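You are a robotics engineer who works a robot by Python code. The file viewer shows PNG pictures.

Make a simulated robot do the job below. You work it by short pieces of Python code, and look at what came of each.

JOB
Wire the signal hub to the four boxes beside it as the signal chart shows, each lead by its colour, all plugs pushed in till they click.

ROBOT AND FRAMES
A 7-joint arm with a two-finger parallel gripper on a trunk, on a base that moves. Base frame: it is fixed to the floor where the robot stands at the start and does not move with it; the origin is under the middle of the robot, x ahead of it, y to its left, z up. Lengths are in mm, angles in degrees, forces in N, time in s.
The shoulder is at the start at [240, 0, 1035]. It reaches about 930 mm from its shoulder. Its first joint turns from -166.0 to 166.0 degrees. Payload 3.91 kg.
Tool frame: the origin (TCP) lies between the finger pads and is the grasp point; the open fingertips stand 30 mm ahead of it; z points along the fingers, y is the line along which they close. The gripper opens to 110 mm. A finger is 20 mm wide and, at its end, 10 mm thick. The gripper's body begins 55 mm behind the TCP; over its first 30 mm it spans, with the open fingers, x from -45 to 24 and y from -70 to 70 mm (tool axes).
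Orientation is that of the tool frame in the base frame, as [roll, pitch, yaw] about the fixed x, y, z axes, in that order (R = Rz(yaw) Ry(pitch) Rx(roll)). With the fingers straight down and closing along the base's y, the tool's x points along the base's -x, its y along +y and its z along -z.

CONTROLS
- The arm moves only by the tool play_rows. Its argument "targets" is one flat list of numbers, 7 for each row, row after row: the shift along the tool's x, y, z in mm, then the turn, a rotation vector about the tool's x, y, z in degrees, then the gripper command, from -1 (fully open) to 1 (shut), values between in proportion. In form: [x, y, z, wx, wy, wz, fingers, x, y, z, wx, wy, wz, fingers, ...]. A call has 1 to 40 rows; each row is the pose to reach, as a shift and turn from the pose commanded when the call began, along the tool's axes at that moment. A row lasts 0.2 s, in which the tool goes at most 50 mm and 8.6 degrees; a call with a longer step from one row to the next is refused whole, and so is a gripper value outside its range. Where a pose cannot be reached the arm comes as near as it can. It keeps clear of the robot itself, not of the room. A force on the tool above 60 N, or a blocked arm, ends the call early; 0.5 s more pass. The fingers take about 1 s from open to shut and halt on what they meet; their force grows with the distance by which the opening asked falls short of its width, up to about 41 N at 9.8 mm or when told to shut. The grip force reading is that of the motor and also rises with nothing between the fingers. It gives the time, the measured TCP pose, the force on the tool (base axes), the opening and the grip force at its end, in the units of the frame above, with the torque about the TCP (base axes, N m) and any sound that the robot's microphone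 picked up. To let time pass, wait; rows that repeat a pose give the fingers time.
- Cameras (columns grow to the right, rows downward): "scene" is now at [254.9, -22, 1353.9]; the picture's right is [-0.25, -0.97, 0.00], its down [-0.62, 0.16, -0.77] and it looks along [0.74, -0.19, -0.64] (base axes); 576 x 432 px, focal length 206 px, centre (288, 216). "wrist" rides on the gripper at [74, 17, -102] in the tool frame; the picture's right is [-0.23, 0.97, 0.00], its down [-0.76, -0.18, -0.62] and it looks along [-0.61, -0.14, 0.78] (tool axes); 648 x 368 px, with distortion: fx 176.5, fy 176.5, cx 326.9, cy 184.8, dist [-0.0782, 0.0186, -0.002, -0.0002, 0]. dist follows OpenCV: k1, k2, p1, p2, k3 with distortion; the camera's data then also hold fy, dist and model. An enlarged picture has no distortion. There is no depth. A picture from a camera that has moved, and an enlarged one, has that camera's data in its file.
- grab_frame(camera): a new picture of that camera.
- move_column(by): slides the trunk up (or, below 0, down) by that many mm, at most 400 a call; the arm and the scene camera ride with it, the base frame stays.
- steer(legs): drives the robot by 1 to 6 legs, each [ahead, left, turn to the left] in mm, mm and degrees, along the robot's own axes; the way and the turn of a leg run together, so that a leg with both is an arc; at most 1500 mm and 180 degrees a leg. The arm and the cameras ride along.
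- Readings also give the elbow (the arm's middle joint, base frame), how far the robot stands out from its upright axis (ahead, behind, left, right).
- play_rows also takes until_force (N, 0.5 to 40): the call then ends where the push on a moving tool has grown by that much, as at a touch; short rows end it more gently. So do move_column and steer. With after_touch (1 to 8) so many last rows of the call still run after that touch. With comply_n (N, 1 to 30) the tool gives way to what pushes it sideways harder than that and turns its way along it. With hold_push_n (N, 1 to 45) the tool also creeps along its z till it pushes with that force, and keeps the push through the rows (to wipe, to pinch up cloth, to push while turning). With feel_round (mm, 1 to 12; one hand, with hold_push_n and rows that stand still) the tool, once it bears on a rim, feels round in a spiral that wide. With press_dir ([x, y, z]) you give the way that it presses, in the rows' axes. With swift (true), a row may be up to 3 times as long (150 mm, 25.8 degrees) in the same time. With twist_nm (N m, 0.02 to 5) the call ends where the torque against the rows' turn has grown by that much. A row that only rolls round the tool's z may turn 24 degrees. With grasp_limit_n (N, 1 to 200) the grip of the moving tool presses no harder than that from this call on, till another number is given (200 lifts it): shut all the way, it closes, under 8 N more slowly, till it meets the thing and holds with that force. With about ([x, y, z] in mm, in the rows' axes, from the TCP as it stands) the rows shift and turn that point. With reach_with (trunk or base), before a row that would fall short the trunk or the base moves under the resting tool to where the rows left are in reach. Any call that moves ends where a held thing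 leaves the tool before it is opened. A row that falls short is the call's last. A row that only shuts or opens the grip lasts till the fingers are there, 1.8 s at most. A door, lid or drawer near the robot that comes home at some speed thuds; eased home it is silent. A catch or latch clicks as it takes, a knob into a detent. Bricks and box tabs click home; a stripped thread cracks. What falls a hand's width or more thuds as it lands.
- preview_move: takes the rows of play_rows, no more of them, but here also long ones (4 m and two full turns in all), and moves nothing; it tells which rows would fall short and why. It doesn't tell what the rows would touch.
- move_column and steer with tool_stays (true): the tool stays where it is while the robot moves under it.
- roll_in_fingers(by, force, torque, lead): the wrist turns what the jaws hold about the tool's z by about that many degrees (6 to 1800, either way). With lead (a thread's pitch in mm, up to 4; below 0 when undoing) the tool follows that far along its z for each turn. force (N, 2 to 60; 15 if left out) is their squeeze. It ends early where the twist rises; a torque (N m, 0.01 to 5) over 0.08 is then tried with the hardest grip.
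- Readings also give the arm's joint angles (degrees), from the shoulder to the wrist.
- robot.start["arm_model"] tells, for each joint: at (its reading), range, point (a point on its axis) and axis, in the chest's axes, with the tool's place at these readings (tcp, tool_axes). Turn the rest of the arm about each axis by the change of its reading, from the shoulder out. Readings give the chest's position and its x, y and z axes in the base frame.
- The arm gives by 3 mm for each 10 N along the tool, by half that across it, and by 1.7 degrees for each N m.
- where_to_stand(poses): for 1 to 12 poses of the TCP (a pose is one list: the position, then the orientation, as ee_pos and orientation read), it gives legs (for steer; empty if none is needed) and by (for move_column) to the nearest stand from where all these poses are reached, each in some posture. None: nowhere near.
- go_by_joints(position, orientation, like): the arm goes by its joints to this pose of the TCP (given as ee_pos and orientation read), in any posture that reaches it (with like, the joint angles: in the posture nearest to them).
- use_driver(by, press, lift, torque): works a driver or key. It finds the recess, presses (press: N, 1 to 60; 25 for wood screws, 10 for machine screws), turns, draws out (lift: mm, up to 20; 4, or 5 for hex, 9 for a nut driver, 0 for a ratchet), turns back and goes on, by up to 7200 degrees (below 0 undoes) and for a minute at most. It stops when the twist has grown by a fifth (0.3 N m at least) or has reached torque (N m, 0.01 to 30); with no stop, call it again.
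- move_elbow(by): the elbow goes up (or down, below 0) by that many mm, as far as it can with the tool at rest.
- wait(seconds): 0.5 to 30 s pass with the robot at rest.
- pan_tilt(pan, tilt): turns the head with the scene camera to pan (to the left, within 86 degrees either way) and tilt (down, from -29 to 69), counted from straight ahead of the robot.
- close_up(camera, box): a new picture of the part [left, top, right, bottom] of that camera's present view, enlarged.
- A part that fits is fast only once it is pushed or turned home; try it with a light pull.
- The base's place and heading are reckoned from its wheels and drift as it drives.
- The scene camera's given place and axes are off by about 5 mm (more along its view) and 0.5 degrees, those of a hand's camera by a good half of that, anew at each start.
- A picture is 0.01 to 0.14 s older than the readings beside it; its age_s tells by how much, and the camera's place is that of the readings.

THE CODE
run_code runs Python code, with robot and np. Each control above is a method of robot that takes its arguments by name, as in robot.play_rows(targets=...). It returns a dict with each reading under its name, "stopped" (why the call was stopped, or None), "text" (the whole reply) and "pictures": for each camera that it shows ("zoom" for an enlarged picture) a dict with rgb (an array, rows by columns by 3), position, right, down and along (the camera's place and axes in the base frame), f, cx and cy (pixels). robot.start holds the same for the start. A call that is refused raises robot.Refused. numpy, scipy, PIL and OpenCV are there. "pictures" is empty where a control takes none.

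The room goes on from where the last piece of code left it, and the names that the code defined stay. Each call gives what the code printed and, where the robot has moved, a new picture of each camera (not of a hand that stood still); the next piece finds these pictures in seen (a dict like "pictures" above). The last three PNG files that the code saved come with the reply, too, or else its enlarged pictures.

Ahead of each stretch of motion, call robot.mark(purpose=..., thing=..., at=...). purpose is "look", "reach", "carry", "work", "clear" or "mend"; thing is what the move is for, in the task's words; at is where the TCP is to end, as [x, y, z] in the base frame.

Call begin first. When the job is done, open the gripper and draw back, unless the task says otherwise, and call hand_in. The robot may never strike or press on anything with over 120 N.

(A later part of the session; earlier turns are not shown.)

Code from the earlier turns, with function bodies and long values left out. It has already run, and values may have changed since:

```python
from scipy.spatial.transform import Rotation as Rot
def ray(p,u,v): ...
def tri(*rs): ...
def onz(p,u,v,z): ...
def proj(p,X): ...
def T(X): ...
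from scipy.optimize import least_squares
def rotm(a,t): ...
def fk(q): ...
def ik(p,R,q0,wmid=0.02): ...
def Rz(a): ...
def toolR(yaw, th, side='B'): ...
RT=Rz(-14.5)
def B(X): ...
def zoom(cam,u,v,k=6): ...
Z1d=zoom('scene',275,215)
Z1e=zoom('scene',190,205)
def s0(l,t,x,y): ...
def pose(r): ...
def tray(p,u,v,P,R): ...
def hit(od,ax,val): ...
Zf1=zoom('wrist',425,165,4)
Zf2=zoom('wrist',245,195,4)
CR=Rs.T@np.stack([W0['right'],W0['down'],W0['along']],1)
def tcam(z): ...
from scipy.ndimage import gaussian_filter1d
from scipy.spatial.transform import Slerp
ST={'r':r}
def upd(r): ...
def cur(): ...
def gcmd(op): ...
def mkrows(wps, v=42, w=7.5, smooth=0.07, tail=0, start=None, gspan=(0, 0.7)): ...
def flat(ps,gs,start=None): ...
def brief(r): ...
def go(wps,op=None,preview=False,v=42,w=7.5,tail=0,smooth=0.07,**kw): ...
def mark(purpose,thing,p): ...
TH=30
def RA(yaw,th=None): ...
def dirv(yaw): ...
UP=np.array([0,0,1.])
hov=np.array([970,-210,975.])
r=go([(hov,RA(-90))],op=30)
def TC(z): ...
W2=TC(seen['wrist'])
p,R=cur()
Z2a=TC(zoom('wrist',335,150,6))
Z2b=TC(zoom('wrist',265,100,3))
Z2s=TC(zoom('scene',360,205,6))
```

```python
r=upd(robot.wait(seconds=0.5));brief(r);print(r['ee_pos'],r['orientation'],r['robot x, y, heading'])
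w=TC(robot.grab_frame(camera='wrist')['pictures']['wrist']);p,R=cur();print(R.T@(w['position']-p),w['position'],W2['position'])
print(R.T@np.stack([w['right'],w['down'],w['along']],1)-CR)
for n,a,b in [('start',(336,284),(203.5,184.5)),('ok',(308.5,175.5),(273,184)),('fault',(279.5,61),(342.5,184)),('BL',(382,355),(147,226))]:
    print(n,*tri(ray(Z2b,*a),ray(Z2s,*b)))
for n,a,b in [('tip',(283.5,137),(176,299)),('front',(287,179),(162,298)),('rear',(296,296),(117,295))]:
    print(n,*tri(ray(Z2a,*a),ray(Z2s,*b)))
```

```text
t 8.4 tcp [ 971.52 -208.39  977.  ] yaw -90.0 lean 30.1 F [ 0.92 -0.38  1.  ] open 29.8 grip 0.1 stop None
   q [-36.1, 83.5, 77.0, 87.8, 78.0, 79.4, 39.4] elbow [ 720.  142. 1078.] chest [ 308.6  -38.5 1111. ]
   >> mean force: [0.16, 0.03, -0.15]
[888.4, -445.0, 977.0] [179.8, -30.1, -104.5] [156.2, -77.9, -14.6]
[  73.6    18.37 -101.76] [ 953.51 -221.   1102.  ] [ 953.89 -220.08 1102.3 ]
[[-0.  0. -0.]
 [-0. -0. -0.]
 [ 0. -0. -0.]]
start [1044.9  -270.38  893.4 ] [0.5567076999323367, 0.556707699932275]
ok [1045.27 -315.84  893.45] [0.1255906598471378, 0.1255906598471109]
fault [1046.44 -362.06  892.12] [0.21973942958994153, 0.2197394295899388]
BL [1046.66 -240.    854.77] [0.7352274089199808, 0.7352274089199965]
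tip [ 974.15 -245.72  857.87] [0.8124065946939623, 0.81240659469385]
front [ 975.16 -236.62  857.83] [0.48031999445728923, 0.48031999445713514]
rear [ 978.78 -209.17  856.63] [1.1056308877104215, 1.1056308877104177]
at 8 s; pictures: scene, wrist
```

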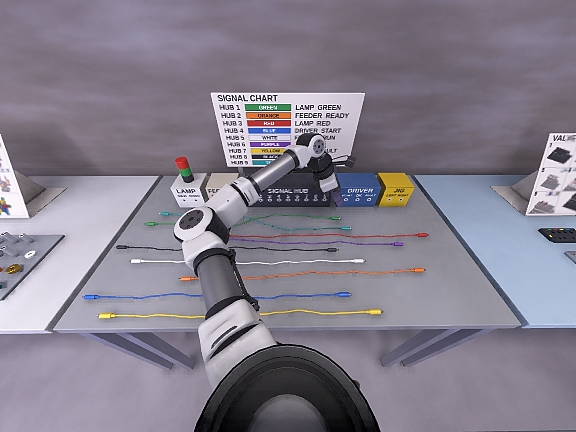

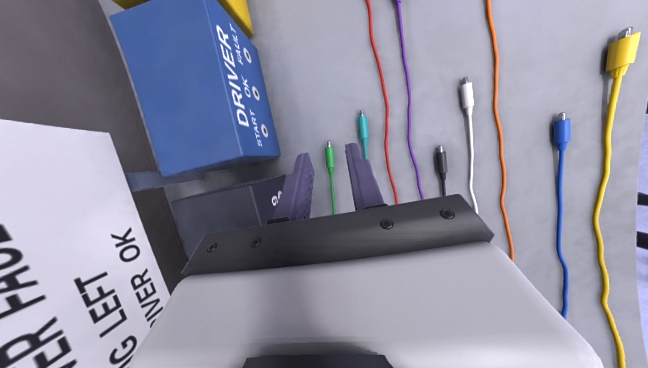

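```python
obs=[(Zf1,(10,55,30),(189,74)),(Zf1,(-10,55,30),(189,160)),(Zf2,(10,-55,30),(415,58)),(Zf2,(-10,-55,30),(449,122)),(Z2a,(10,14.9,30),(381,159)),(Z2a,(10,-14.9,30),(163,207)),(Z2a,(-10,-14.9,30),(199,314))]
CPn=np.array([73.8,17.4,-102.3]);CRn=CR.copy()
def camT(z,cp,cr):
    d=dict(z);d['position']=cp;d['right'],d['down'],d['along']=cr.T;return d
def res(x):
    cp=CPn+x[:3];cr=Rot.from_rotvec(np.radians(x[3:6])).as_matrix()@CRn;o=[]
    for z,X,uv in obs:
        X=np.array(X,float);X[1]+=np.sign(X[1])*x[6];X[0]*=1+x[7]/10
        o+=list((proj(camT(z,cp,cr),X)[0]-uv)/1.5)
    return np.r_[o,x[:3]/2.5,x[3:6]/0.3,x[6]/1,x[7]/0.5]
s=least_squares(res,np.zeros(8));print(s.x,s.fun)
CPc=CPn+s.x[:3];CRc=Rot.from_rotvec(np.radians(s.x[3:6])).as_matrix()@CRn
def WC(z,pr=None):
    p,R=pr if pr is not None else cur()
    d=camT(z,p+R@CPc,R@CRc);d['pose']=(p,R);return d
a=WC(Z2a);b=WC(Z2b)
for n,u,v in [('start',(336,284),(203.5,184.5)),('ok',(308.5,175.5),(273,184)),('fault',(279.5,61),(342.5,184)),('BL',(382,355),(147,226))]:
    print(n,*tri(ray(b,*u),ray(Z2s,*v)))
for n,u in [('tip',(283.5,137)),('front',(287,179)),('rear',(296,296)),('l',(263,181)),('r',(311.5,177))]:
    print(n,onz(a,*u,857))
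```

```text
[ 1.59 -1.4  -0.66  0.13  0.03 -0.15  0.78 -0.19] [ 0.5   1.05 -0.18 -3.11 -0.05 -1.35  0.25 -0.11 -0.37  0.89 -0.29 -0.85  0.29  2.17  0.64 -0.56 -0.26  0.45  0.11 -0.5   0.78 -0.39]
start [1050.33 -272.79  888.74] [0.9268897084497435, 0.9268897084497165]
ok [1050.56 -318.95  889.19] [0.9013610019480919, 0.9013610019482655]
fault [1051.27 -365.41  888.69] [0.8540147172910181, 0.8540147172909388]
BL [1051.5  -241.62  850.33] [0.7972408669439125, 0.7972408669439784]
tip [ 976.65 -248.27  857.  ]
front [ 977.7  -238.74  857.  ]
rear [ 980.87 -211.62  857.  ]
l [ 983.32 -239.42  857.  ]
r [ 972.   -238.03  857.  ]
at 8 s; pictures: none, as the robot has not moved
```

```python
yaw=-87
G=np.array([977.7,-238.7,0])+np.array([0.116,0.993,0])*19.5
tcp=G-dirv(yaw)*9.2
mark('reach','green lead, right plug',[tcp[0],tcp[1],883])
r=go([(np.r_[tcp[:2],893],RA(yaw))],op=27,v=30)
W3=WC(robot.grab_frame(camera='wrist')['pictures']['wrist'])
Z3=WC(zoom('wrist',330,160,4))
```

```text
t 10.1 tcp [ 976.69 -209.22  893.2 ] yaw -87.1 lean 30.1 F [ 0.77  0.2  -1.1 ] open 26.7 grip 0.1 stop None
   q [-36.9, 77.5, 82.9, 87.7, 84.2, 72.6, 39.5] elbow [ 714.  146. 1037.] chest [ 308.6  -38.5 1111. ]
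   >> joints allow a turn about the tool's z of: [130.0, -210.0]
at 10 s; pictures: scene, wrist, 036_zoom.png
```

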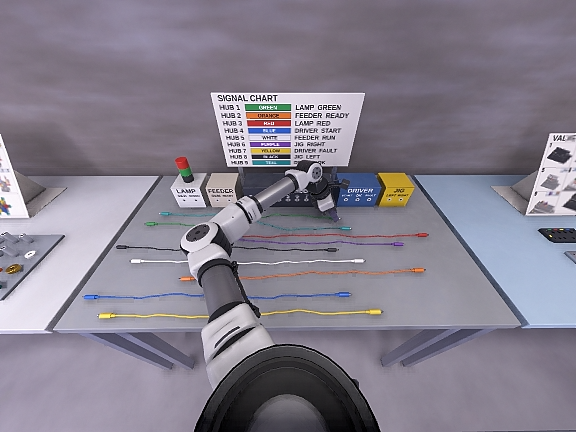

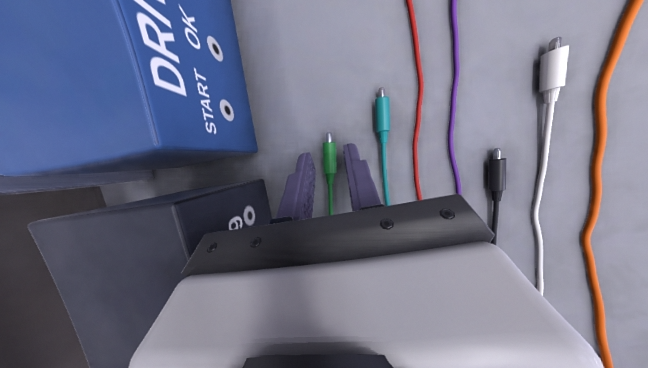

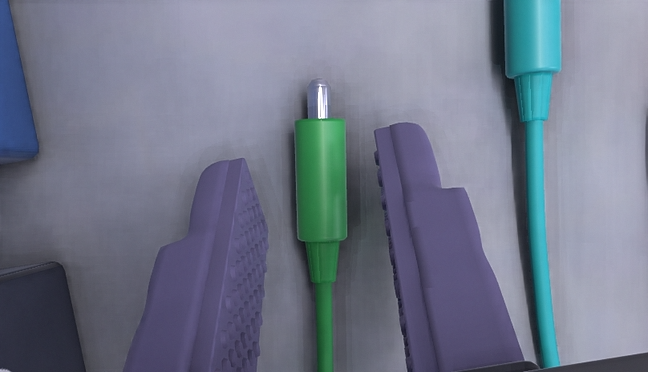

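```python
p,R=cur();w=TC(seen['wrist']);print(R.T@(w['position']-p), w['position']-R@CPn,p)
for n,u,v in [('tip',(283.5,137),(317,79)),('front',(287,179),(320,121)),('rear',(296,296),(322.5,239))]:
    print(n,*tri(ray(a,*u),ray(Z3,*v)),onz(Z3,*v,857))
Z3b=WC(zoom('wrist',235,105,3))
```

```text
[  72.86   16.41 -101.67] [ 977.65 -208.67  892.18] [ 976.69 -209.22  893.2 ]
tip [ 977.14 -249.69  843.89] [0.6133795127601884, 0.6133795127598864] [ 975.4  -247.76  857.  ]
front [ 978.95 -240.37  833.65] [0.806133120794265, 0.8061331207944655] [ 976.05 -238.31  857.  ]
rear [ 979.5  -211.67  862.82] [0.8005602316331513, 0.8005602316329646] [ 979.36 -211.03  857.  ]
at 10 s; pictures: 038_zoom.png
```

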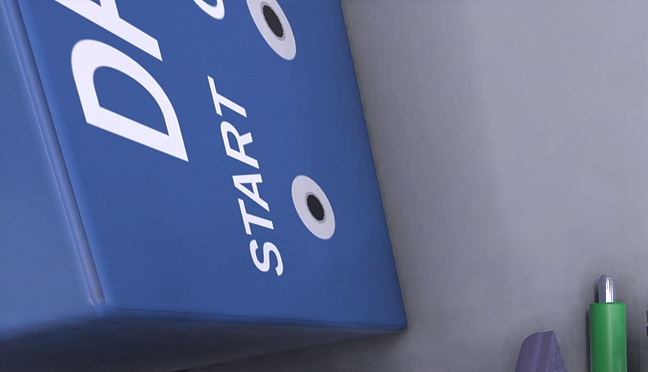

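```python
p,R=cur()
ps=[(p+np.array([1.0*min(1,i/4),0,-d]),R) for i,d in enumerate([2,4,6,7.5,9,10,11,12,13,14,15,16,17,18],1)]
r=upd(robot.play_rows(targets=flat(ps,[ST['g']]*len(ps)),until_force=2.5));brief(r)
```

```text
t 12.7 tcp [ 980.41 -209.19  881.5 ] yaw -87.1 lean 30.1 F [-0.61  0.36  0.5 ] open 26.7 grip 0.0 stop stopped in row 10: the force on the tool changed by as much as was asked; the commanded pose now lies on the row's line, as far along as the tool got
   q [-36.6, 76.7, 83.6, 86.8, 84.7, 71.9, 40.3] elbow [ 712.  142. 1033.] chest [ 308.6  -38.5 1110.9]
   >> joints allow a turn about the tool's z of: [130.0, -210.0]
   >> stopped in row 10: the force on the tool changed by as much as was asked; the commanded pose now lies on the row's line, as far along as the tool got
at 13 s; pictures: scene, wrist
```

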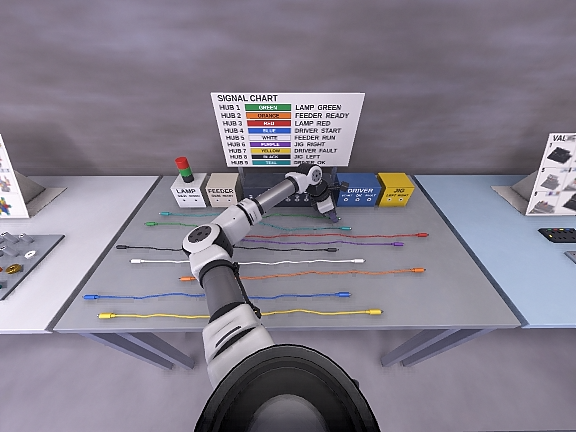

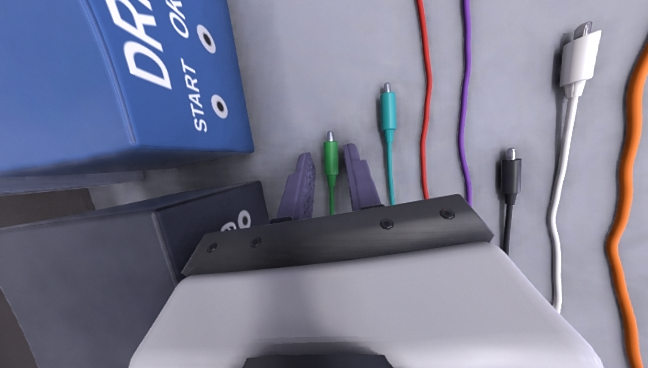

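```python
p,R=cur();w=TC(seen['wrist']);print(w['position']-R@CPn,p)
Z4=WC(zoom('wrist',330,160,4));Z4b=WC(zoom('wrist',235,105,3))
```

```text
[ 978.55 -208.54  882.78] [ 980.41 -209.19  881.5 ]
at 13 s; pictures: 041_zoom.png, 042_zoom.png
```

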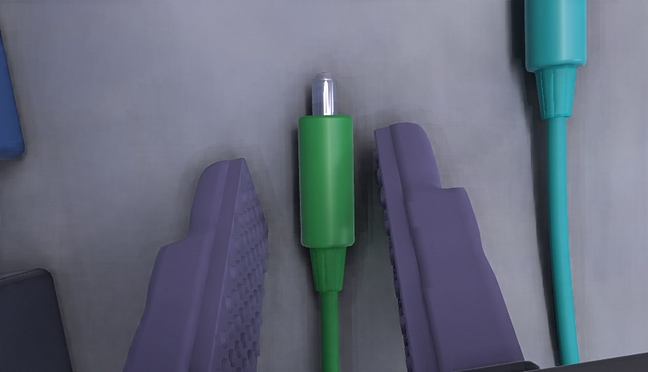

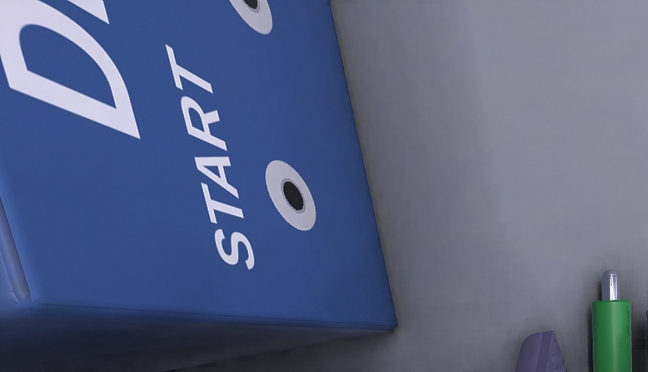

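```python
ZA=856.3
for nm,z,pts in [('hover',a,[(283.5,137),(287,179),(296,296),(263,181),(311.5,177)]),('893',Z3,[(317,79),(320,121),(322.5,239),(295,122),(345,120)]),('touch',Z4,[(323,72),(325.5,118),(328,246),(298.5,118),(352.5,117)])]:
    print(nm,[onz(z,*q,ZA)[:2] for q in pts])
for nm,z,pts in [('hover',b,[(336,284),(382,355)]),('893',Z3b,[(315,207),(406,328)]),('touch',Z4b,[(293,195),(396,329)])]:
    print(nm,hit(ray(z,*pts[0]),0,1049),onz(z,*pts[1],851))
```

```text
hover [array([ 976.71, -248.34]), array([ 977.76, -238.78]), array([ 980.94, -211.59]), array([ 983.4 , -239.47]), array([ 972.04, -238.08])]
893 [array([ 975.46, -247.87]), array([ 976.11, -238.38]), array([ 979.43, -210.98]), array([ 981.97, -239.05]), array([ 970.31, -237.71])]
touch [array([ 976.68, -247.33]), array([ 977.5 , -237.74]), array([ 980.86, -210.14]), array([ 983.32, -238.64]), array([ 971.7 , -237.05])]
hover [1049.   -273.08  891.33] [1050.95 -242.31  851.  ]
893 [1049.   -273.48  888.38] [1049.31 -241.76  851.  ]
touch [1049.   -272.19  889.88] [1050.48 -240.67  851.  ]
at 13 s; pictures: none, as the robot has not moved
```

```python
ZT=850.6
b0=onz(Z2s,260,226,ZT);print(b0,[hit(ray(Z2s,*q),0,b0[0]) for q in [(273,184),(280,111)]])
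b0=onz(TC(Z1d),330,167,ZT);print(b0,[hit(ray(TC(Z1d),u,125),0,b0[0]) for u in (147,202,257,312,366.5,421.5,476,530.5)])
def shut(dz=0.3):
    p,R=cur();ps=[(p+UP*dz,R)]*2
    r=upd(robot.play_rows(targets=flat(ps,[1,1])));ST['g']=1.0;brief(r);return r
r=shut()
Z5=WC(zoom('wrist',330,150,6))
```

```text
[1051.22 -318.43  850.6 ] [array([1051.22, -318.38,  888.35]), array([1051.22, -308.44,  948.64])]
[1050.31  -16.22  850.6 ] [array([1050.31,  104.34,  888.7 ]), array([1050.31,   67.9 ,  888.57]), array([1050.31,   31.43,  888.44]), array([1050.31,   -5.05,  888.31]), array([1050.31,  -41.22,  888.18]), array([1050.31,  -77.74,  888.05]), array([1050.31, -113.94,  887.92]), array([1050.31, -150.16,  887.8 ])]
t 13.6 tcp [ 980.41 -209.19  881.6 ] yaw -87.1 lean 30.2 F [ 0.05 -0.61  0.6 ] open 10.6 grip 40.6 stop None
   q [-36.6, 76.7, 83.6, 86.8, 84.7, 71.9, 40.3] elbow [ 712.  142. 1033.] chest [ 308.6  -38.5 1111. ]
   >> joints allow a turn about the tool's z of: [130.0, -210.0]
at 14 s; pictures: scene, wrist, 044_zoom.png
```

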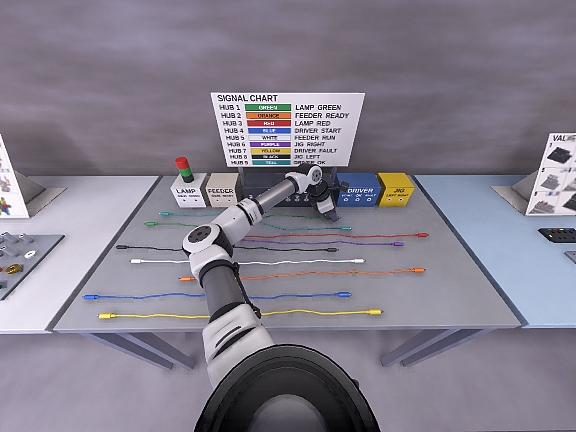

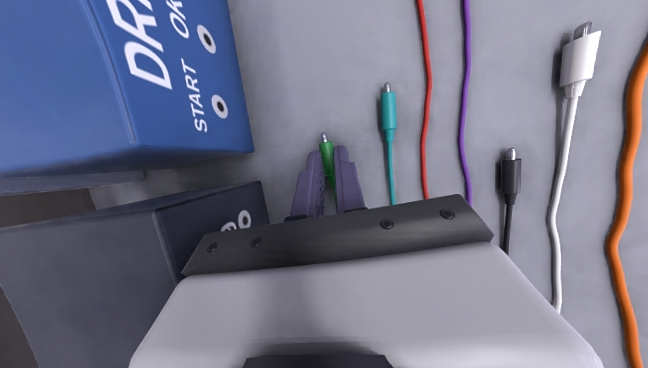

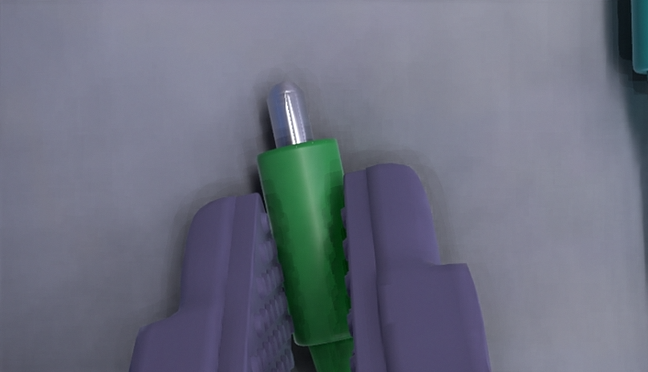

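```python
p,R=cur()
pre=np.array([982,104.5,914.])
mark('carry','green lead to hub 1',pre)
r=go([(p+[-8,15,45],RA(-84)),(np.array([945,20,950]),RA(-15)),(np.array([960,95,925]),RA(0)),(pre,RA(0))],v=36,w=7)
Z6=WC(zoom('wrist',325,130,4))
```

```text
t 17.4 tcp [979.43 102.91 914.6 ] yaw -0.0 lean 30.1 F [-0.63 -0.37 -0.5 ] open 10.5 grip 41.0 stop None
   q [-70.0, 82.6, 87.3, 106.3, 115.1, 70.8, -38.6] elbow [ 564.  284. 1065.] chest [ 308.6  -38.5 1110.9]
   >> joints allow a turn about the tool's z of: [220.0, -170.0]
at 18 s; pictures: scene, wrist, 047_zoom.png
```

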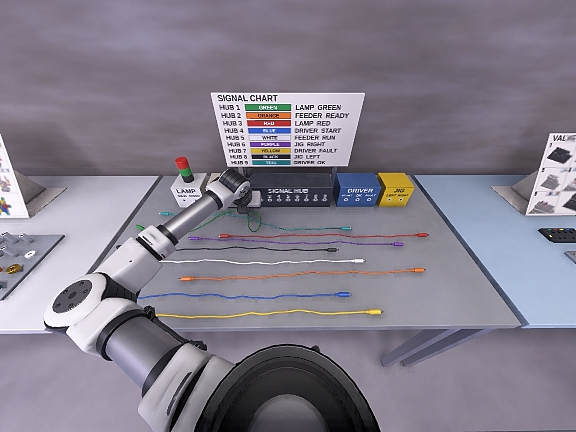

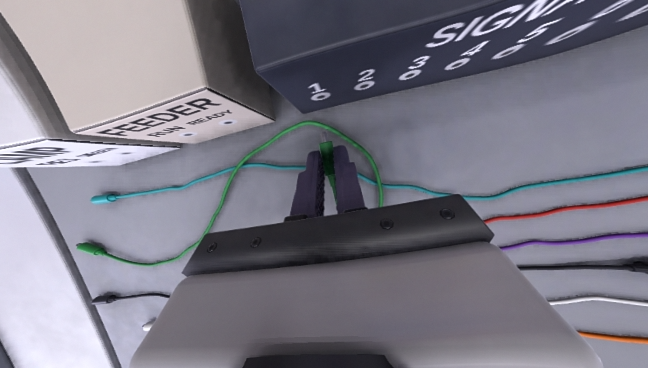

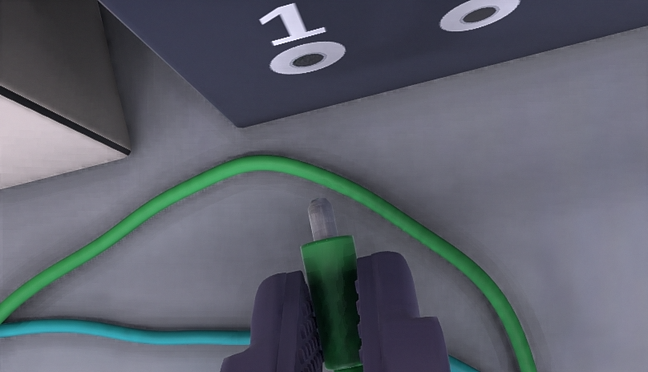

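```python
p,R=cur();w=TC(seen['wrist']);print(w['position']-R@CPn,p)
print('bottom edge',[onz(Z6,*q,ZT) for q in [(242,127),(440,77),(647,27)]])
for fx in (1049,1050,1051): print(fx,hit(ray(Z6,308,59),0,fx),hit(ray(Z6,480,15),0,fx))
print('z',onz(Z6,308,59,888.6),onz(Z6,480,15,888.6))
print('tip',onz(Z6,318,198,p[2]-25.2),'front',onz(Z6,328,243,p[2]-25.2))
Z6s=TC(zoom('scene',230,215,3));Z6b=WC(zoom('wrist',325,115,6))
```

```text
[978.68 104.7  915.17] [979.43 102.91 914.6 ]
bottom edge [array([1046.43,  124.85,  850.6 ]), array([1047.11,   70.65,  850.6 ]), array([1047.23,   18.97,  850.6 ])]
1049 [1049.    100.91  880.33] [1049.     62.69  880.88]
1050 [1050.    101.19  877.45] [1050.     62.28  878.01]
1051 [1051.    101.46  874.57] [1051.     61.87  875.13]
z [1046.13  100.13  888.6 ] [1046.31   63.79  888.6 ]
tip [1017.55  103.39  889.4 ] front [1007.72  103.05  889.4 ]
at 18 s; pictures: 049_zoom.png, 050_zoom.png
```

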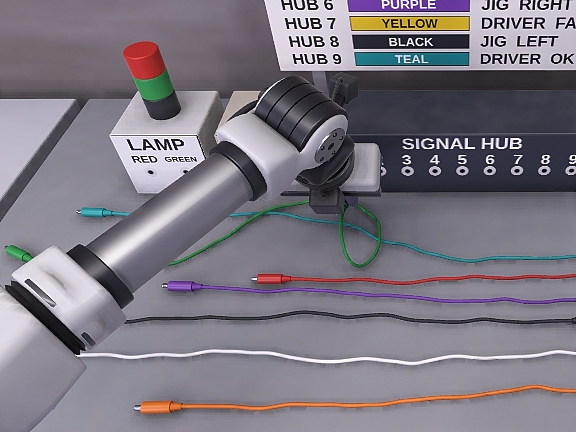

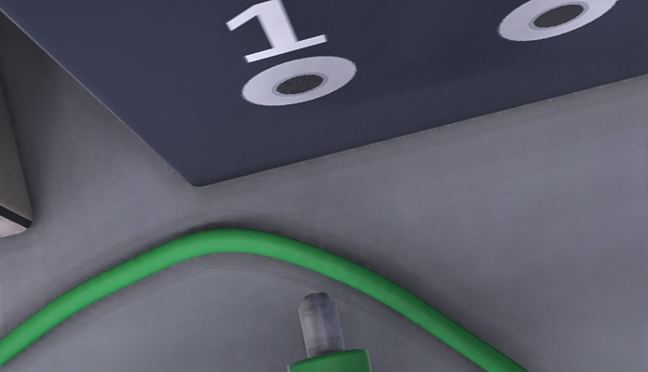

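```python
p,R=cur()
mark('work','green plug into hub 1',p+[38,-3.2,-0.7])
r=go([(p+[24.6,-3.2,-0.7],R)],v=12)
Z7=WC(zoom('wrist',325,135,6))
p,R=cur();w=TC(seen['wrist']);print(w['position']-R@CPn,p)
```

```text
t 19.1 tcp [1004.46  100.39  914.2 ] yaw -0.1 lean 30.1 F [ 0.05 -0.19  0.3 ] open 10.5 grip 40.6 stop None
   q [-66.2, 82.8, 86.9, 101.3, 114.7, 70.2, -37.4] elbow [ 585.  273. 1065.] chest [ 308.7  -38.5 1110.9]
   >> joints allow a turn about the tool's z of: [210.0, -170.0]
[978.71 104.72 915.17] [1004.46  100.39  914.2 ]
at 19 s; pictures: scene, wrist, 052_zoom.png
```

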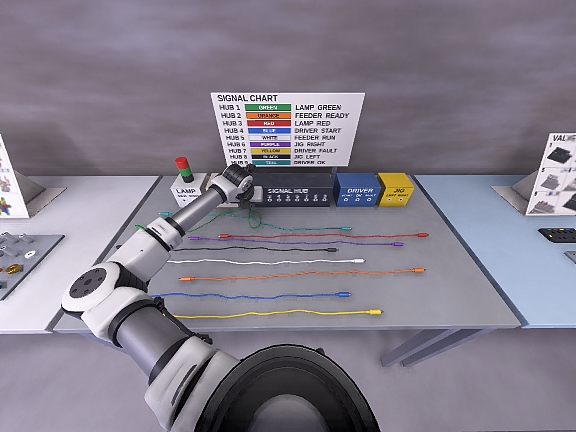

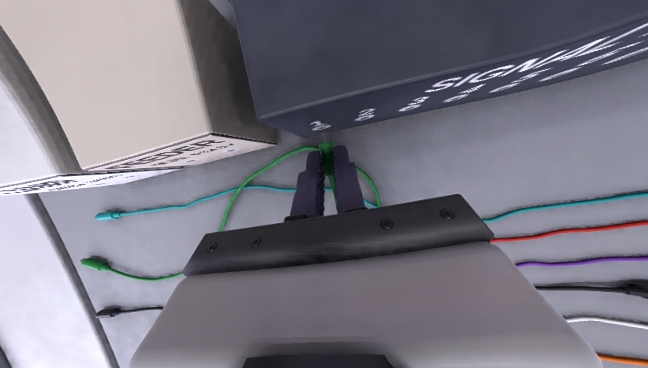

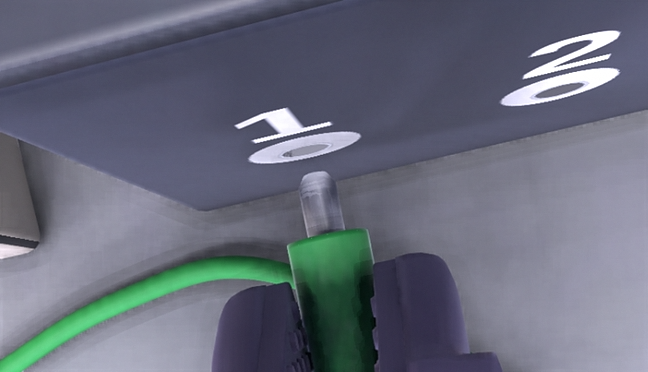

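```python
p,R=cur()
for z in (887,888.5,890):
    s1=onz(Z7,305,148.5,z);s2=onz(Z7,560.5,87.5,z);print(z,s1,s2,np.linalg.norm(s1-s2))
print('tip',onz(Z7,315,171,p[2]-25.2),onz(Z7,287.5,245,p[2]-25.2),onz(Z7,369.5,231,p[2]-25.2))
print('bottom',[onz(Z7,*q,ZT) for q in [(205,210),(647,111)]])
print(tri(ray(Z6,308,59),ray(Z7,305,148.5)),tri(ray(Z6,480,15),ray(Z7,560.5,87.5)))
```

```text
887 [1046.37  101.76  887.  ] [1046.87   65.02  887.  ] 36.74412889885836
888.5 [1046.09  101.58  888.5 ] [1046.59   65.2   888.5 ] 36.38601847945336
890 [1045.82  101.4   890.  ] [1046.31   65.38  890.  ] 36.027908060048354
tip [1042.66  100.71  889.  ] [1033.33  106.65  889.  ] [1032.89   94.59  889.  ]
bottom [array([1046.31,  126.33,  850.6 ]), array([1046.75,   47.16,  850.6 ])]
(array([1045.57,  100.63,  890.63]), [0.6995848102371316, 0.6995848102371308]) (array([1046.55,   64.45,  888.16]), [0.7184036550320354, 0.7184036550319293])
at 19 s; pictures: none, as the robot has not moved
```

```python
p,R=cur();p_pre=p.copy()
ds=np.r_[1,2,3.2,np.arange(4.5,19,1.5)]
ps=[(p+np.array([d,0.8*min(1,(i+1)/2),-0.3]),R) for i,d in enumerate(ds)]
r=upd(robot.play_rows(targets=flat(ps,[1]*len(ps)),until_force=14));brief(r);print(r['moment'])
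print(cur()[0]-p_pre)
Z8=WC(zoom('wrist',325,140,6))
```

```text
t 22.0 tcp [1016.49  100.61  916.2 ] yaw 0.0 lean 29.6 F [-12.27  -0.49   2.4 ] open 10.5 grip 41.1 stop None
   q [-64.1, 83.1, 86.6, 97.9, 113.7, 70.1, -36.0] elbow [ 599.  267. 1068.] chest [ 308.6  -37.2 1111. ]
   >> joints allow a turn about the tool's z of: [210.0, -170.0]
   >> heard: snap
[0.09, 0.25, 0.0]
[12.03  0.22  2.  ]
at 22 s; pictures: scene, wrist, 055_zoom.png
```

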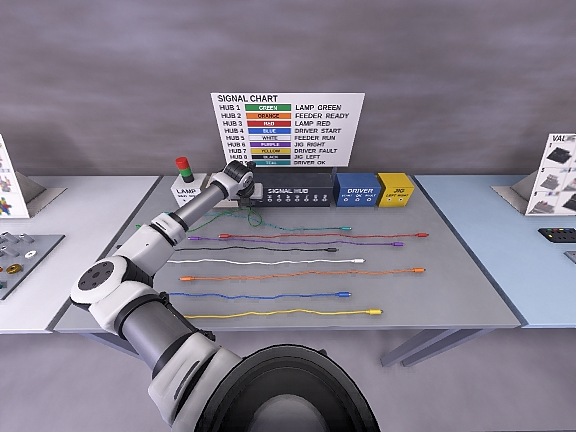

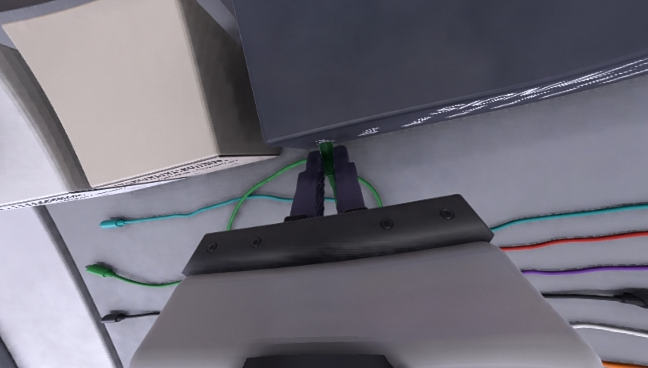

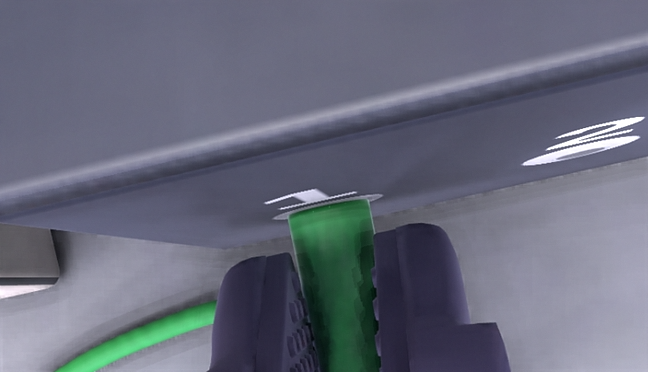

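```python
p,R=cur();p_seat=p.copy()
ps=[(p+np.array([-d,0,0.8*min(1,d/5)]),R) for d in (3,6,7.5,7.5,7.5)]
r=upd(robot.play_rows(targets=flat(ps,[1]*len(ps))));brief(r);print(cur()[0]-p_seat)
Z9=WC(zoom('wrist',325,140,6))
```

```text
t 23.1 tcp [1016.48  101.02  914.4 ] yaw -0.0 lean 30.6 F [ 8.07 -1.63 -0.7 ] open 10.5 grip 41.2 stop None
   q [-64.9, 82.8, 86.7, 99.0, 114.7, 69.4, -36.6] elbow [ 596.  269. 1069.] chest [ 310.8  -38.2 1110.6]
   >> mean force: [7.4, -2.34, -0.37]
   >> joints allow a turn about the tool's z of: [210.0, -170.0]
[-0.    0.41 -1.8 ]
at 23 s; pictures: scene, wrist, 058_zoom.png
```

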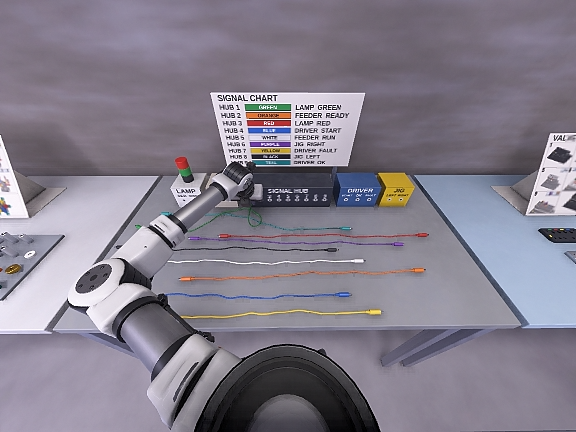

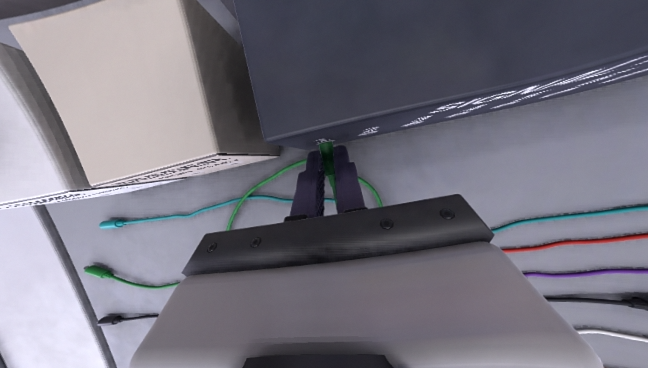

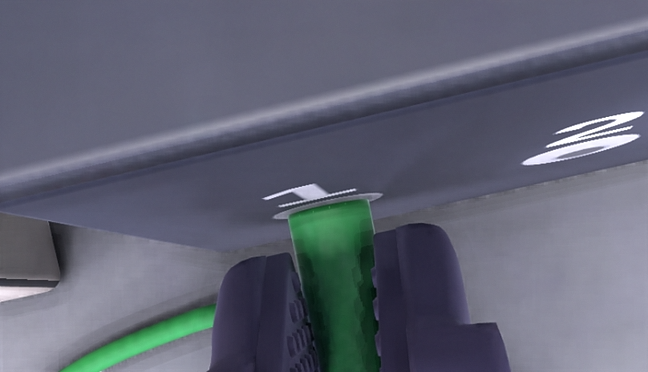

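```python
Za=WC(zoom('wrist',110,260,3));Zb=TC(zoom('scene',160,222,6))
```

```text
at 23 s; pictures: 060_zoom.png, 061_zoom.png
```

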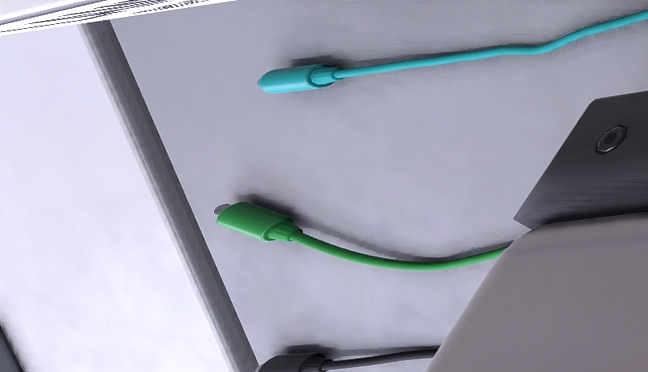

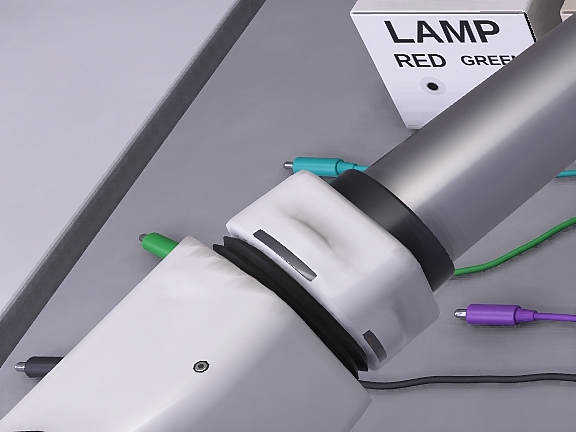

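```python
ZA=856.6;ZS=890.6
print([onz(Zb,*q,ZA) for q in [(139,236),(147,240),(172,251)]],[onz(Za,*q,ZA) for q in [(228,213),(275,229),(300,237)]],[onz(Zb,*q,ZA) for q in [(283,165),(295,165),(340,167)]])
KX=2.63
def release_go(wps,op,Fx,rel_op=22,v=42,w=7.5,preview=False,R0_=None):
    p,R=cur();R=RA(0) if R0_ is None else R0_
    cmd=(p-np.array([Fx/KX,0,0]),R)
    head=[(p,R),(p,R)];gs=[1.0,gcmd(rel_op)]
    ps=mkrows([(p+[-14,0,32],R)]+wps,v=v,w=w,start=(p,R),smooth=0.05)
    g2=[gcmd(rel_op)+(gcmd(op)-gcmd(rel_op))*np.clip((i-3)/3,0,1) for i in range(len(ps))]
    f=flat(head+ps,gs+g2,start=cmd)
    if preview: print(len(ps)+2,robot.preview_move(targets=f)['text']);return
    r=upd(robot.play_rows(targets=f));ST['g']=g2[-1];brief(r);return r
def hover(G,yaw,h=60): return np.r_[(np.array([G[0],G[1],0])-dirv(yaw)*9.2)[:2],881.6+h]
hv=hover([945,478],60,60)
wp=[(np.array([965,150,975.]),RA(8)),(hv+[0,-40,20],RA(55)),(hv,RA(60))]
release_go(wp,28,7.4,preview=True)
```

```text
[array([944.88, 528.07, 856.6 ]), array([941.5 , 521.38, 856.6 ]), array([932.31, 501.35, 856.6 ])] [array([936.35, 512.3 , 856.6 ]), array([924.48, 485.48, 856.6 ]), array([918.55, 471.31, 856.6 ])] [array([1007.75,  466.46,  856.6 ]), array([1007.72,  458.59,  856.6 ]), array([1005.71,  428.29,  856.6 ])]
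15 every row is in reach
at 23 s; pictures: scene, wrist
```

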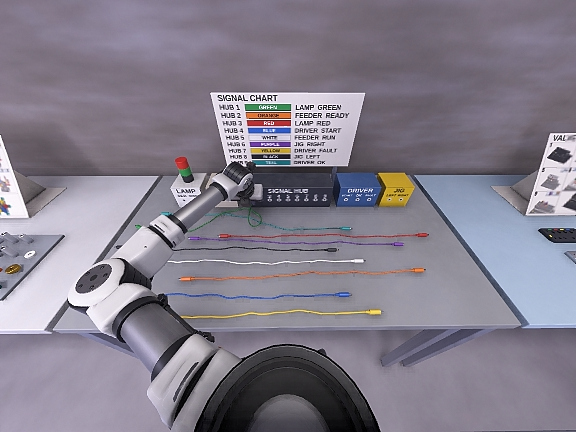

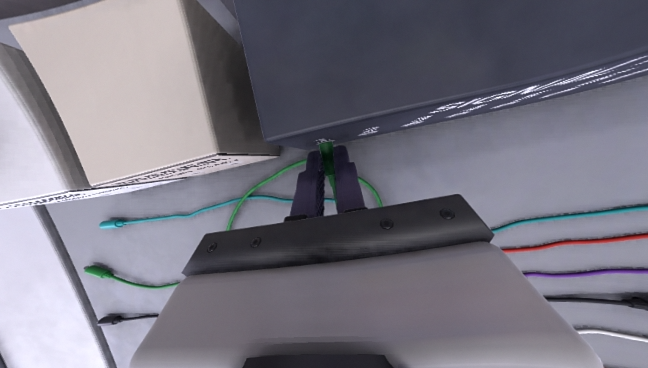

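```python
hv=hover([930,500],66,55)
mark('reach','green lead, left plug',hv)
r=release_go([(np.array([965,160,975.]),RA(8)),(hv+[3,-50,22],RA(60)),(hv,RA(66))],28,7.4)
Zh=WC(zoom('wrist',330,150,4));Zs=TC(zoom('scene',230,215,3))
```

```text
t 27.1 tcp [924.41 490.99 940.2 ] yaw 66.4 lean 30.5 F [-0.67 -1.41 -0.7 ] open 28.5 grip 0.1 stop None
   q [-75.6, 87.2, 84.9, 65.9, 120.2, 76.8, -58.8] elbow [ 534.  303. 1100.] chest [ 310.   -37.2 1110.7]
   >> joints allow a turn about the tool's z of: [230.0, -130.0]
at 27 s; pictures: scene, wrist, 065_zoom.png, 066_zoom.png
```

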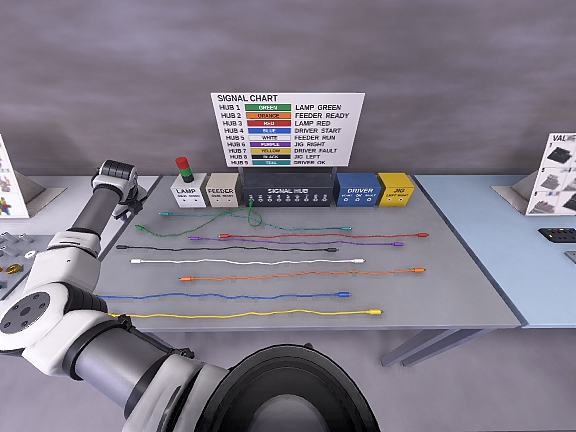

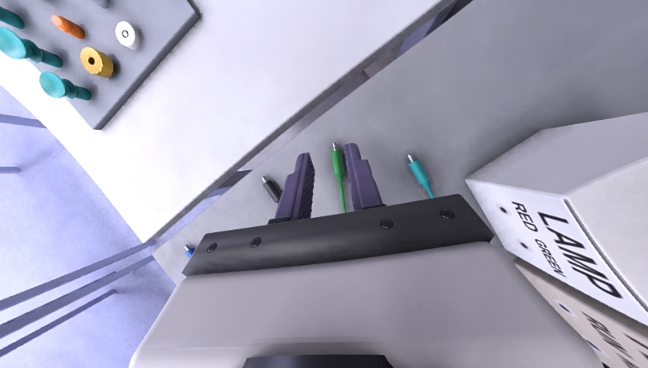

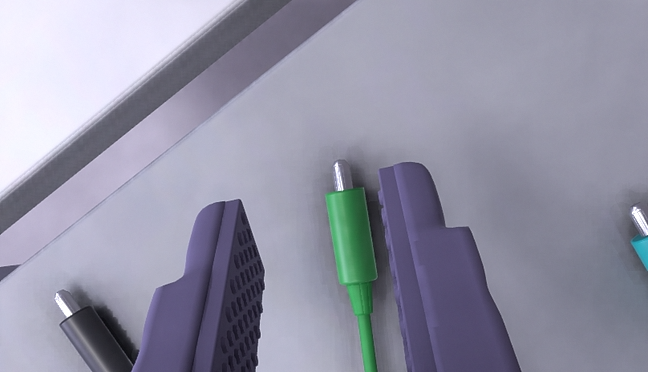

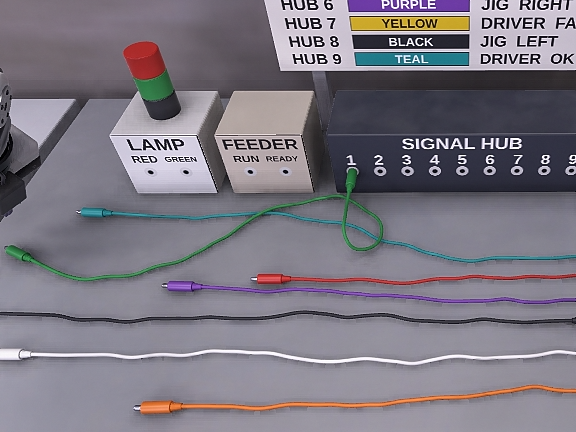

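```python
def fused(z):
    # average the pose reading and the camera's own place
    p,R=cur();w=TC(z);pc=w['position']-R@CPn
    if np.linalg.norm(pc-p)>5: print('WARN pose mismatch',pc,p)
    return (p+pc)/2,R
def wz(u,v,k):
    z=zoom('wrist',u,v,k);return WC(z,fused(z))
def plug_from(z,front,rear,za=None):
    za=ZA if za is None else za
    f=onz(z,*front,za);b=onz(z,*rear,za);d=(f-b);L=np.linalg.norm(d);d/=L
    m=(f+b)/2;G=m-d*(19.5-14);yaw=np.degrees(np.arctan2(d[1],d[0]))
    print('front',f,'rear',b,'len %.1f yaw %.1f'%(L,yaw),'G',G);return G,yaw
ZG=881.6
def descend(G,yaw,z,op=None,zg=None,R1=None,thing=None):
    zg=ZG if zg is None else zg
    p,R=z['pose'];R1=RA(yaw) if R1 is None else R1
    t=hover(G,yaw,0);t[2]=zg
    if thing: mark('reach',thing,t)
    h=p[2]-zg;hs=[]
    x=h;stp=2.5
    while x-stp>4.5: x-=stp;hs.append(x);stp=4.9
    hs+=list(np.arange(min(x-2.5,3.5),-5.1,-1.2))
    sl=Slerp([0,1],Rot.from_matrix([R,R1]));ps=[]
    for x in hs:
        s=np.clip((h-x)/max(h-16,1),0,1);s=s*s*(3-2*s)
        ps.append((np.r_[p[:2]+(t[:2]-p[:2])*s,zg+x],sl(s).as_matrix()))
    g=ST['g'] if op is None else gcmd(op)
    r=upd(robot.play_rows(targets=flat(ps,[g]*len(ps),start=(p,R)),until_force=2.5));ST['g']=g;brief(r)
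    return r
Zh=WC(Zh,fused(TC_inv:=dict(Zh,**{k:seen['wrist'][k] for k in ('position','right','down','along')})))
print(Zh['pose'][0])
G,yaw=plug_from(Zh,(345,192),(358,282))
r=descend(G,yaw,Zh,thing='green lead, left plug')
if r['stopped'] and abs(cur()[0][2]-ZG)<3: r=shut()
Zg=wz(330,150,6)
```

```text
[924.6  490.97 939.81]
front [938.04 510.97 856.6 ] rear [925.95 486.29 856.6 ] len 27.5 yaw 63.9 G [929.57 493.69 856.6 ]
t 31.1 tcp [925.96 485.82 881.2 ] yaw 64.0 lean 29.9 F [-0.22  0.05  1.4 ] open 28.5 grip 0.1 stop stopped in row 17: the force on the tool changed by as much as was asked; the commanded pose now lies on the row's line, as far along as the tool got
   q [-75.9, 82.9, 87.7, 66.2, 122.6, 72.5, -58.6] elbow [ 534.  300. 1066.] chest [ 310.   -37.2 1110.7]
   >> joints allow a turn about the tool's z of: [230.0, -130.0]
   >> stopped in row 17: the force on the tool changed by as much as was asked; the commanded pose now lies on the row's line, as far along as the tool got
t 32.0 tcp [925.96 485.82 881.2 ] yaw 64.0 lean 29.9 F [-0.56 -0.25 -0.5 ] open 10.7 grip 40.6 stop None
   q [-75.9, 82.9, 87.7, 66.2, 122.6, 72.5, -58.6] elbow [ 534.  300. 1066.] chest [ 310.   -37.1 1110.7]
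   >> joints allow a turn about the tool's z of: [230.0, -130.0]
at 32 s; pictures: scene, wrist, 070_zoom.png
```

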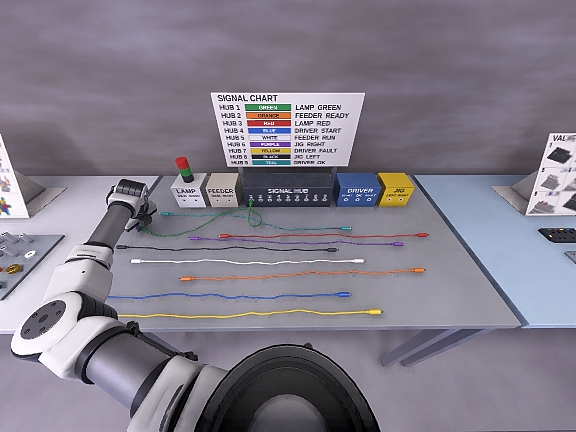

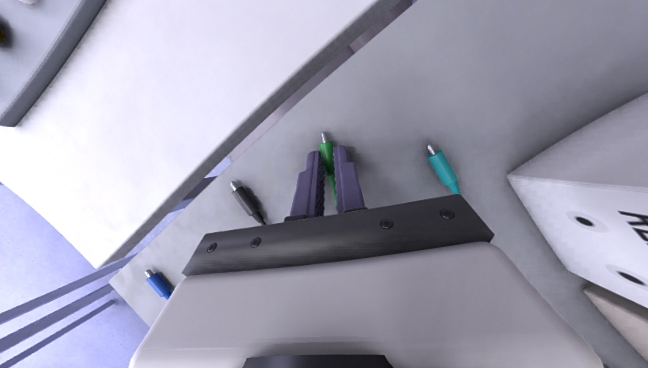

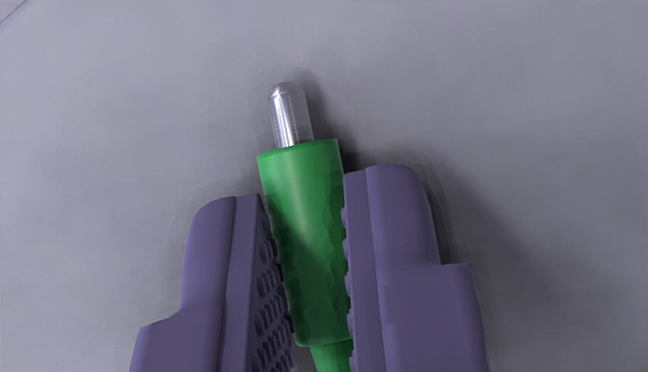

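```python
e=TC(Z1e);d_=TC(Z1d)
SK={}
for n,z,q in [('lampRED',e,(252.5,186.5)),('lampGREEN',e,(323,186.5)),('run',e,(452,186)),('ready',e,(522.5,186)),('start',Z2s,(203.5,184.5)),('ok',Z2s,(273,184)),('fault',Z2s,(342.5,184)),('jigL',Z2s,(464,183.5)),('jigR',Z2s,(533,183.5)),('hub9',Z2s,(75,185)),('hub8',Z2s,(20.5,185))]+[('hub%d'%(i+1),d_,(u,125)) for i,u in enumerate((147,202,257,312,366.5,421.5,476))]:
    X=onz(z,*q,ZS);SK[n]=X[1];print(n,X)
XF=1047.0;ZI=915.3
def carry(name,thing,via=None,gap=24,lift=45,v=36,w=7,dy=0,preview=False):
    p,R=cur();y0=np.degrees(np.arctan2(R[1,0],R[0,0]))
    pre=np.array([XF-38.2-gap,SK[name]+dy,ZI])
    mark('carry',thing,pre)
    wps=[(p+UP*lift*0.8+np.r_[(pre-p)[:2]*0.04,0],R)]+(via or [])+[(pre+[-22,0,14],RA(0)),(pre,RA(0))]
    return go(wps,v=v,w=w,preview=preview)
r=carry('lampGREEN','green lead to LAMP GREEN',via=[(np.array([950,390,945.]),RA(20))])
Zi=wz(325,120,4);Zs=TC(zoom('scene',230,215,3))
```

```text
lampRED [1047.66  370.58  890.6 ]
lampGREEN [1047.46  324.06  890.6 ]
run [1047.62  239.05  890.6 ]
ready [1047.42  192.51  890.6 ]
start [1048.25 -271.04  890.6 ]
ok [1048.57 -317.19  890.6 ]
fault [1048.38 -363.25  890.6 ]
jigL [1048.57 -443.93  890.6 ]
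jigR [1048.38 -489.67  890.6 ]
hub9 [1048.08 -185.86  890.6 ]
hub8 [1048.23 -149.78  890.6 ]
hub1 [1048.07  103.83  890.6 ]
hub2 [1047.92   67.49  890.6 ]
hub3 [1047.77   31.15  890.6 ]
hub4 [1047.62   -5.19  890.6 ]
hub5 [1047.47  -41.21  890.6 ]
hub6 [1047.32  -77.55  890.6 ]
hub7 [1047.17 -113.56  890.6 ]
t 35.0 tcp [983.69 322.88 913.7 ] yaw 0.1 lean 29.8 F [-0.27  0.65 -0.5 ] open 10.7 grip 41.1 stop None
   q [-77.4, 81.4, 82.7, 80.2, 100.6, 65.9, -2.1] elbow [ 522.  304. 1059.] chest [ 310.1  -37.1 1110.7]
   >> joints allow a turn about the tool's z of: [170.0, -200.0]
at 35 s; pictures: scene, wrist, 073_zoom.png, 074_zoom.png
```

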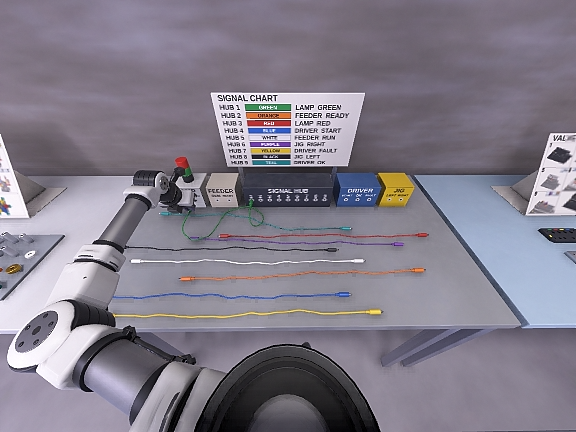

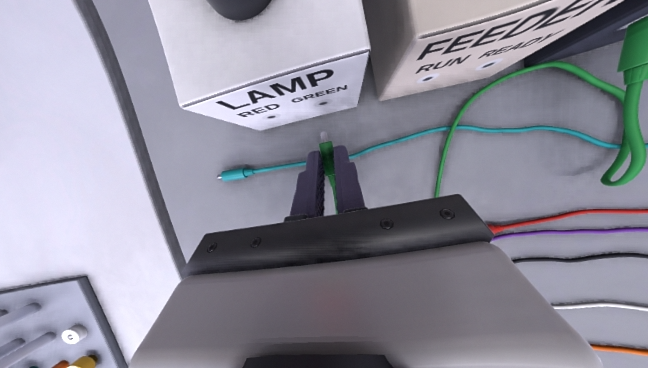

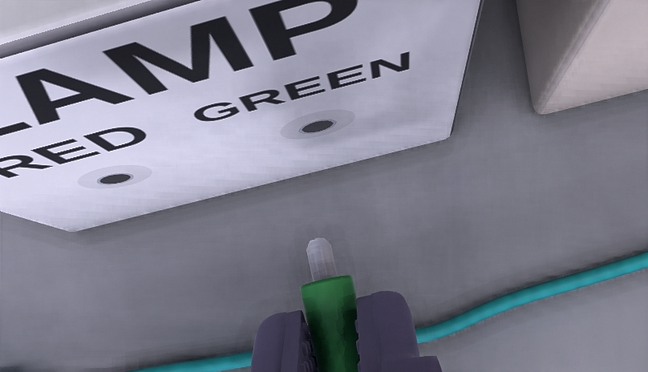

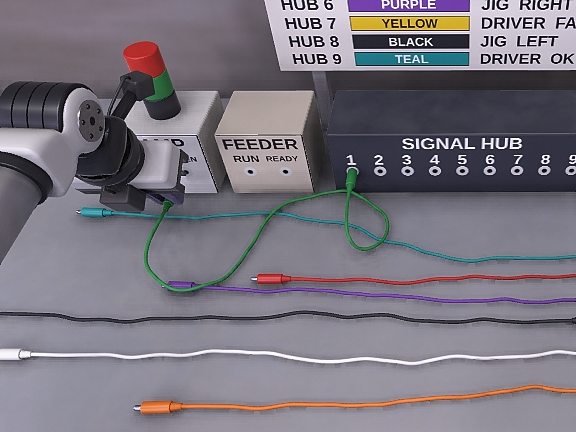

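```python
def insert(z,sock,tip,thing,dz=0,F=15):
    p,R=z['pose']
    s=onz(z,*sock,ZS);t=onz(z,*tip,p[2]-25.0)
    gap=s[0]-t[0];dy=s[1]-t[1];ddz=ZI-p[2]+dz
    print('socket',s,'tip',t,'tip-tcp',t-p,'gap %.1f dy %.1f dz %.1f'%(gap,dy,ddz))
    mark('work',thing,p+[gap+9,dy,ddz])
    xs=[2.0]
    while xs[-1]+4.9<gap-3.5: xs.append(xs[-1]+4.9)
    xs+=list(np.linspace(min(xs[-1]+3,gap-2),gap+14.4,12))
    sl=Slerp([0,1],Rot.from_matrix([R,RA(0)]));ps=[]
    for x in xs:
        s_=np.clip(x/max(gap-7,3),0,1);ps.append((p+[x,dy*s_,ddz*s_],sl(s_).as_matrix()))
    p0=cur()[0]
    r=upd(robot.play_rows(targets=flat(ps,[1]*len(ps),start=(p,R)),until_force=F));brief(r)
    print('travel beyond gap %.1f'%(cur()[0][0]-p0[0]-gap))
    return r
def pull(r,Fp=4.0):
    F=RT.T@np.array(r['wrist_force']);p,R=cur();d=(max(-F[0],0)+Fp)/KX
    ps=[(p+np.array([-x,0,0]),R) for x in (d*0.55,d,d,d)]
    r2=upd(robot.play_rows(targets=flat(ps,[1]*4)));brief(r2);print('moved in pull',cur()[0]-p)
    m=r2.get('mean force',r2['wrist_force']);ST['Fx']=float((RT.T@np.array(m,float))[0]);print('pull',ST['Fx']);return r2
def snapped(r): return 'snap' in r['text'] or 'click' in r['text']
r=insert(Zi,(317,126),(318,238),'green plug into LAMP GREEN')
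if snapped(r): r=pull(r)
Zc=wz(325,140,6);Zs=TC(zoom('scene',230,215,3))
```

```text
socket [1042.9   319.14  890.6 ] tip [1020.84  323.6   888.85] tip-tcp [ 37.89  -0.11 -25.  ] gap 22.1 dy -4.5 dz 1.5
t 38.5 tcp [1016.64  318.9   916.7 ] yaw -0.4 lean 29.1 F [-13.29  -3.75  -4.1 ] open 10.7 grip 41.6 stop None
   q [-71.4, 82.4, 82.1, 72.6, 99.5, 66.0, 0.0] elbow [ 558.  287. 1069.] chest [ 307.2  -38.8 1111.5]
   >> joints allow a turn about the tool's z of: [170.0, -180.0]
   >> heard: snap
travel beyond gap 10.9
t 39.4 tcp [1016.27  318.71  916.2 ] yaw -0.3 lean 30.2 F [ 2.38 -0.42 -2.5 ] open 10.7 grip 41.1 stop None
   q [-72.2, 82.1, 82.2, 74.0, 100.1, 65.2, -0.7] elbow [ 553.  292. 1067.] chest [ 310.8  -38.9 1110.7]
   >> mean force: [1.93, -1.38, -2.25]
   >> joints allow a turn about the tool's z of: [170.0, -180.0]
moved in pull [-0.36 -0.2  -0.5 ]
pull 2.214049351524877
at 39 s; pictures: scene, wrist, 078_zoom.png, 079_zoom.png
```

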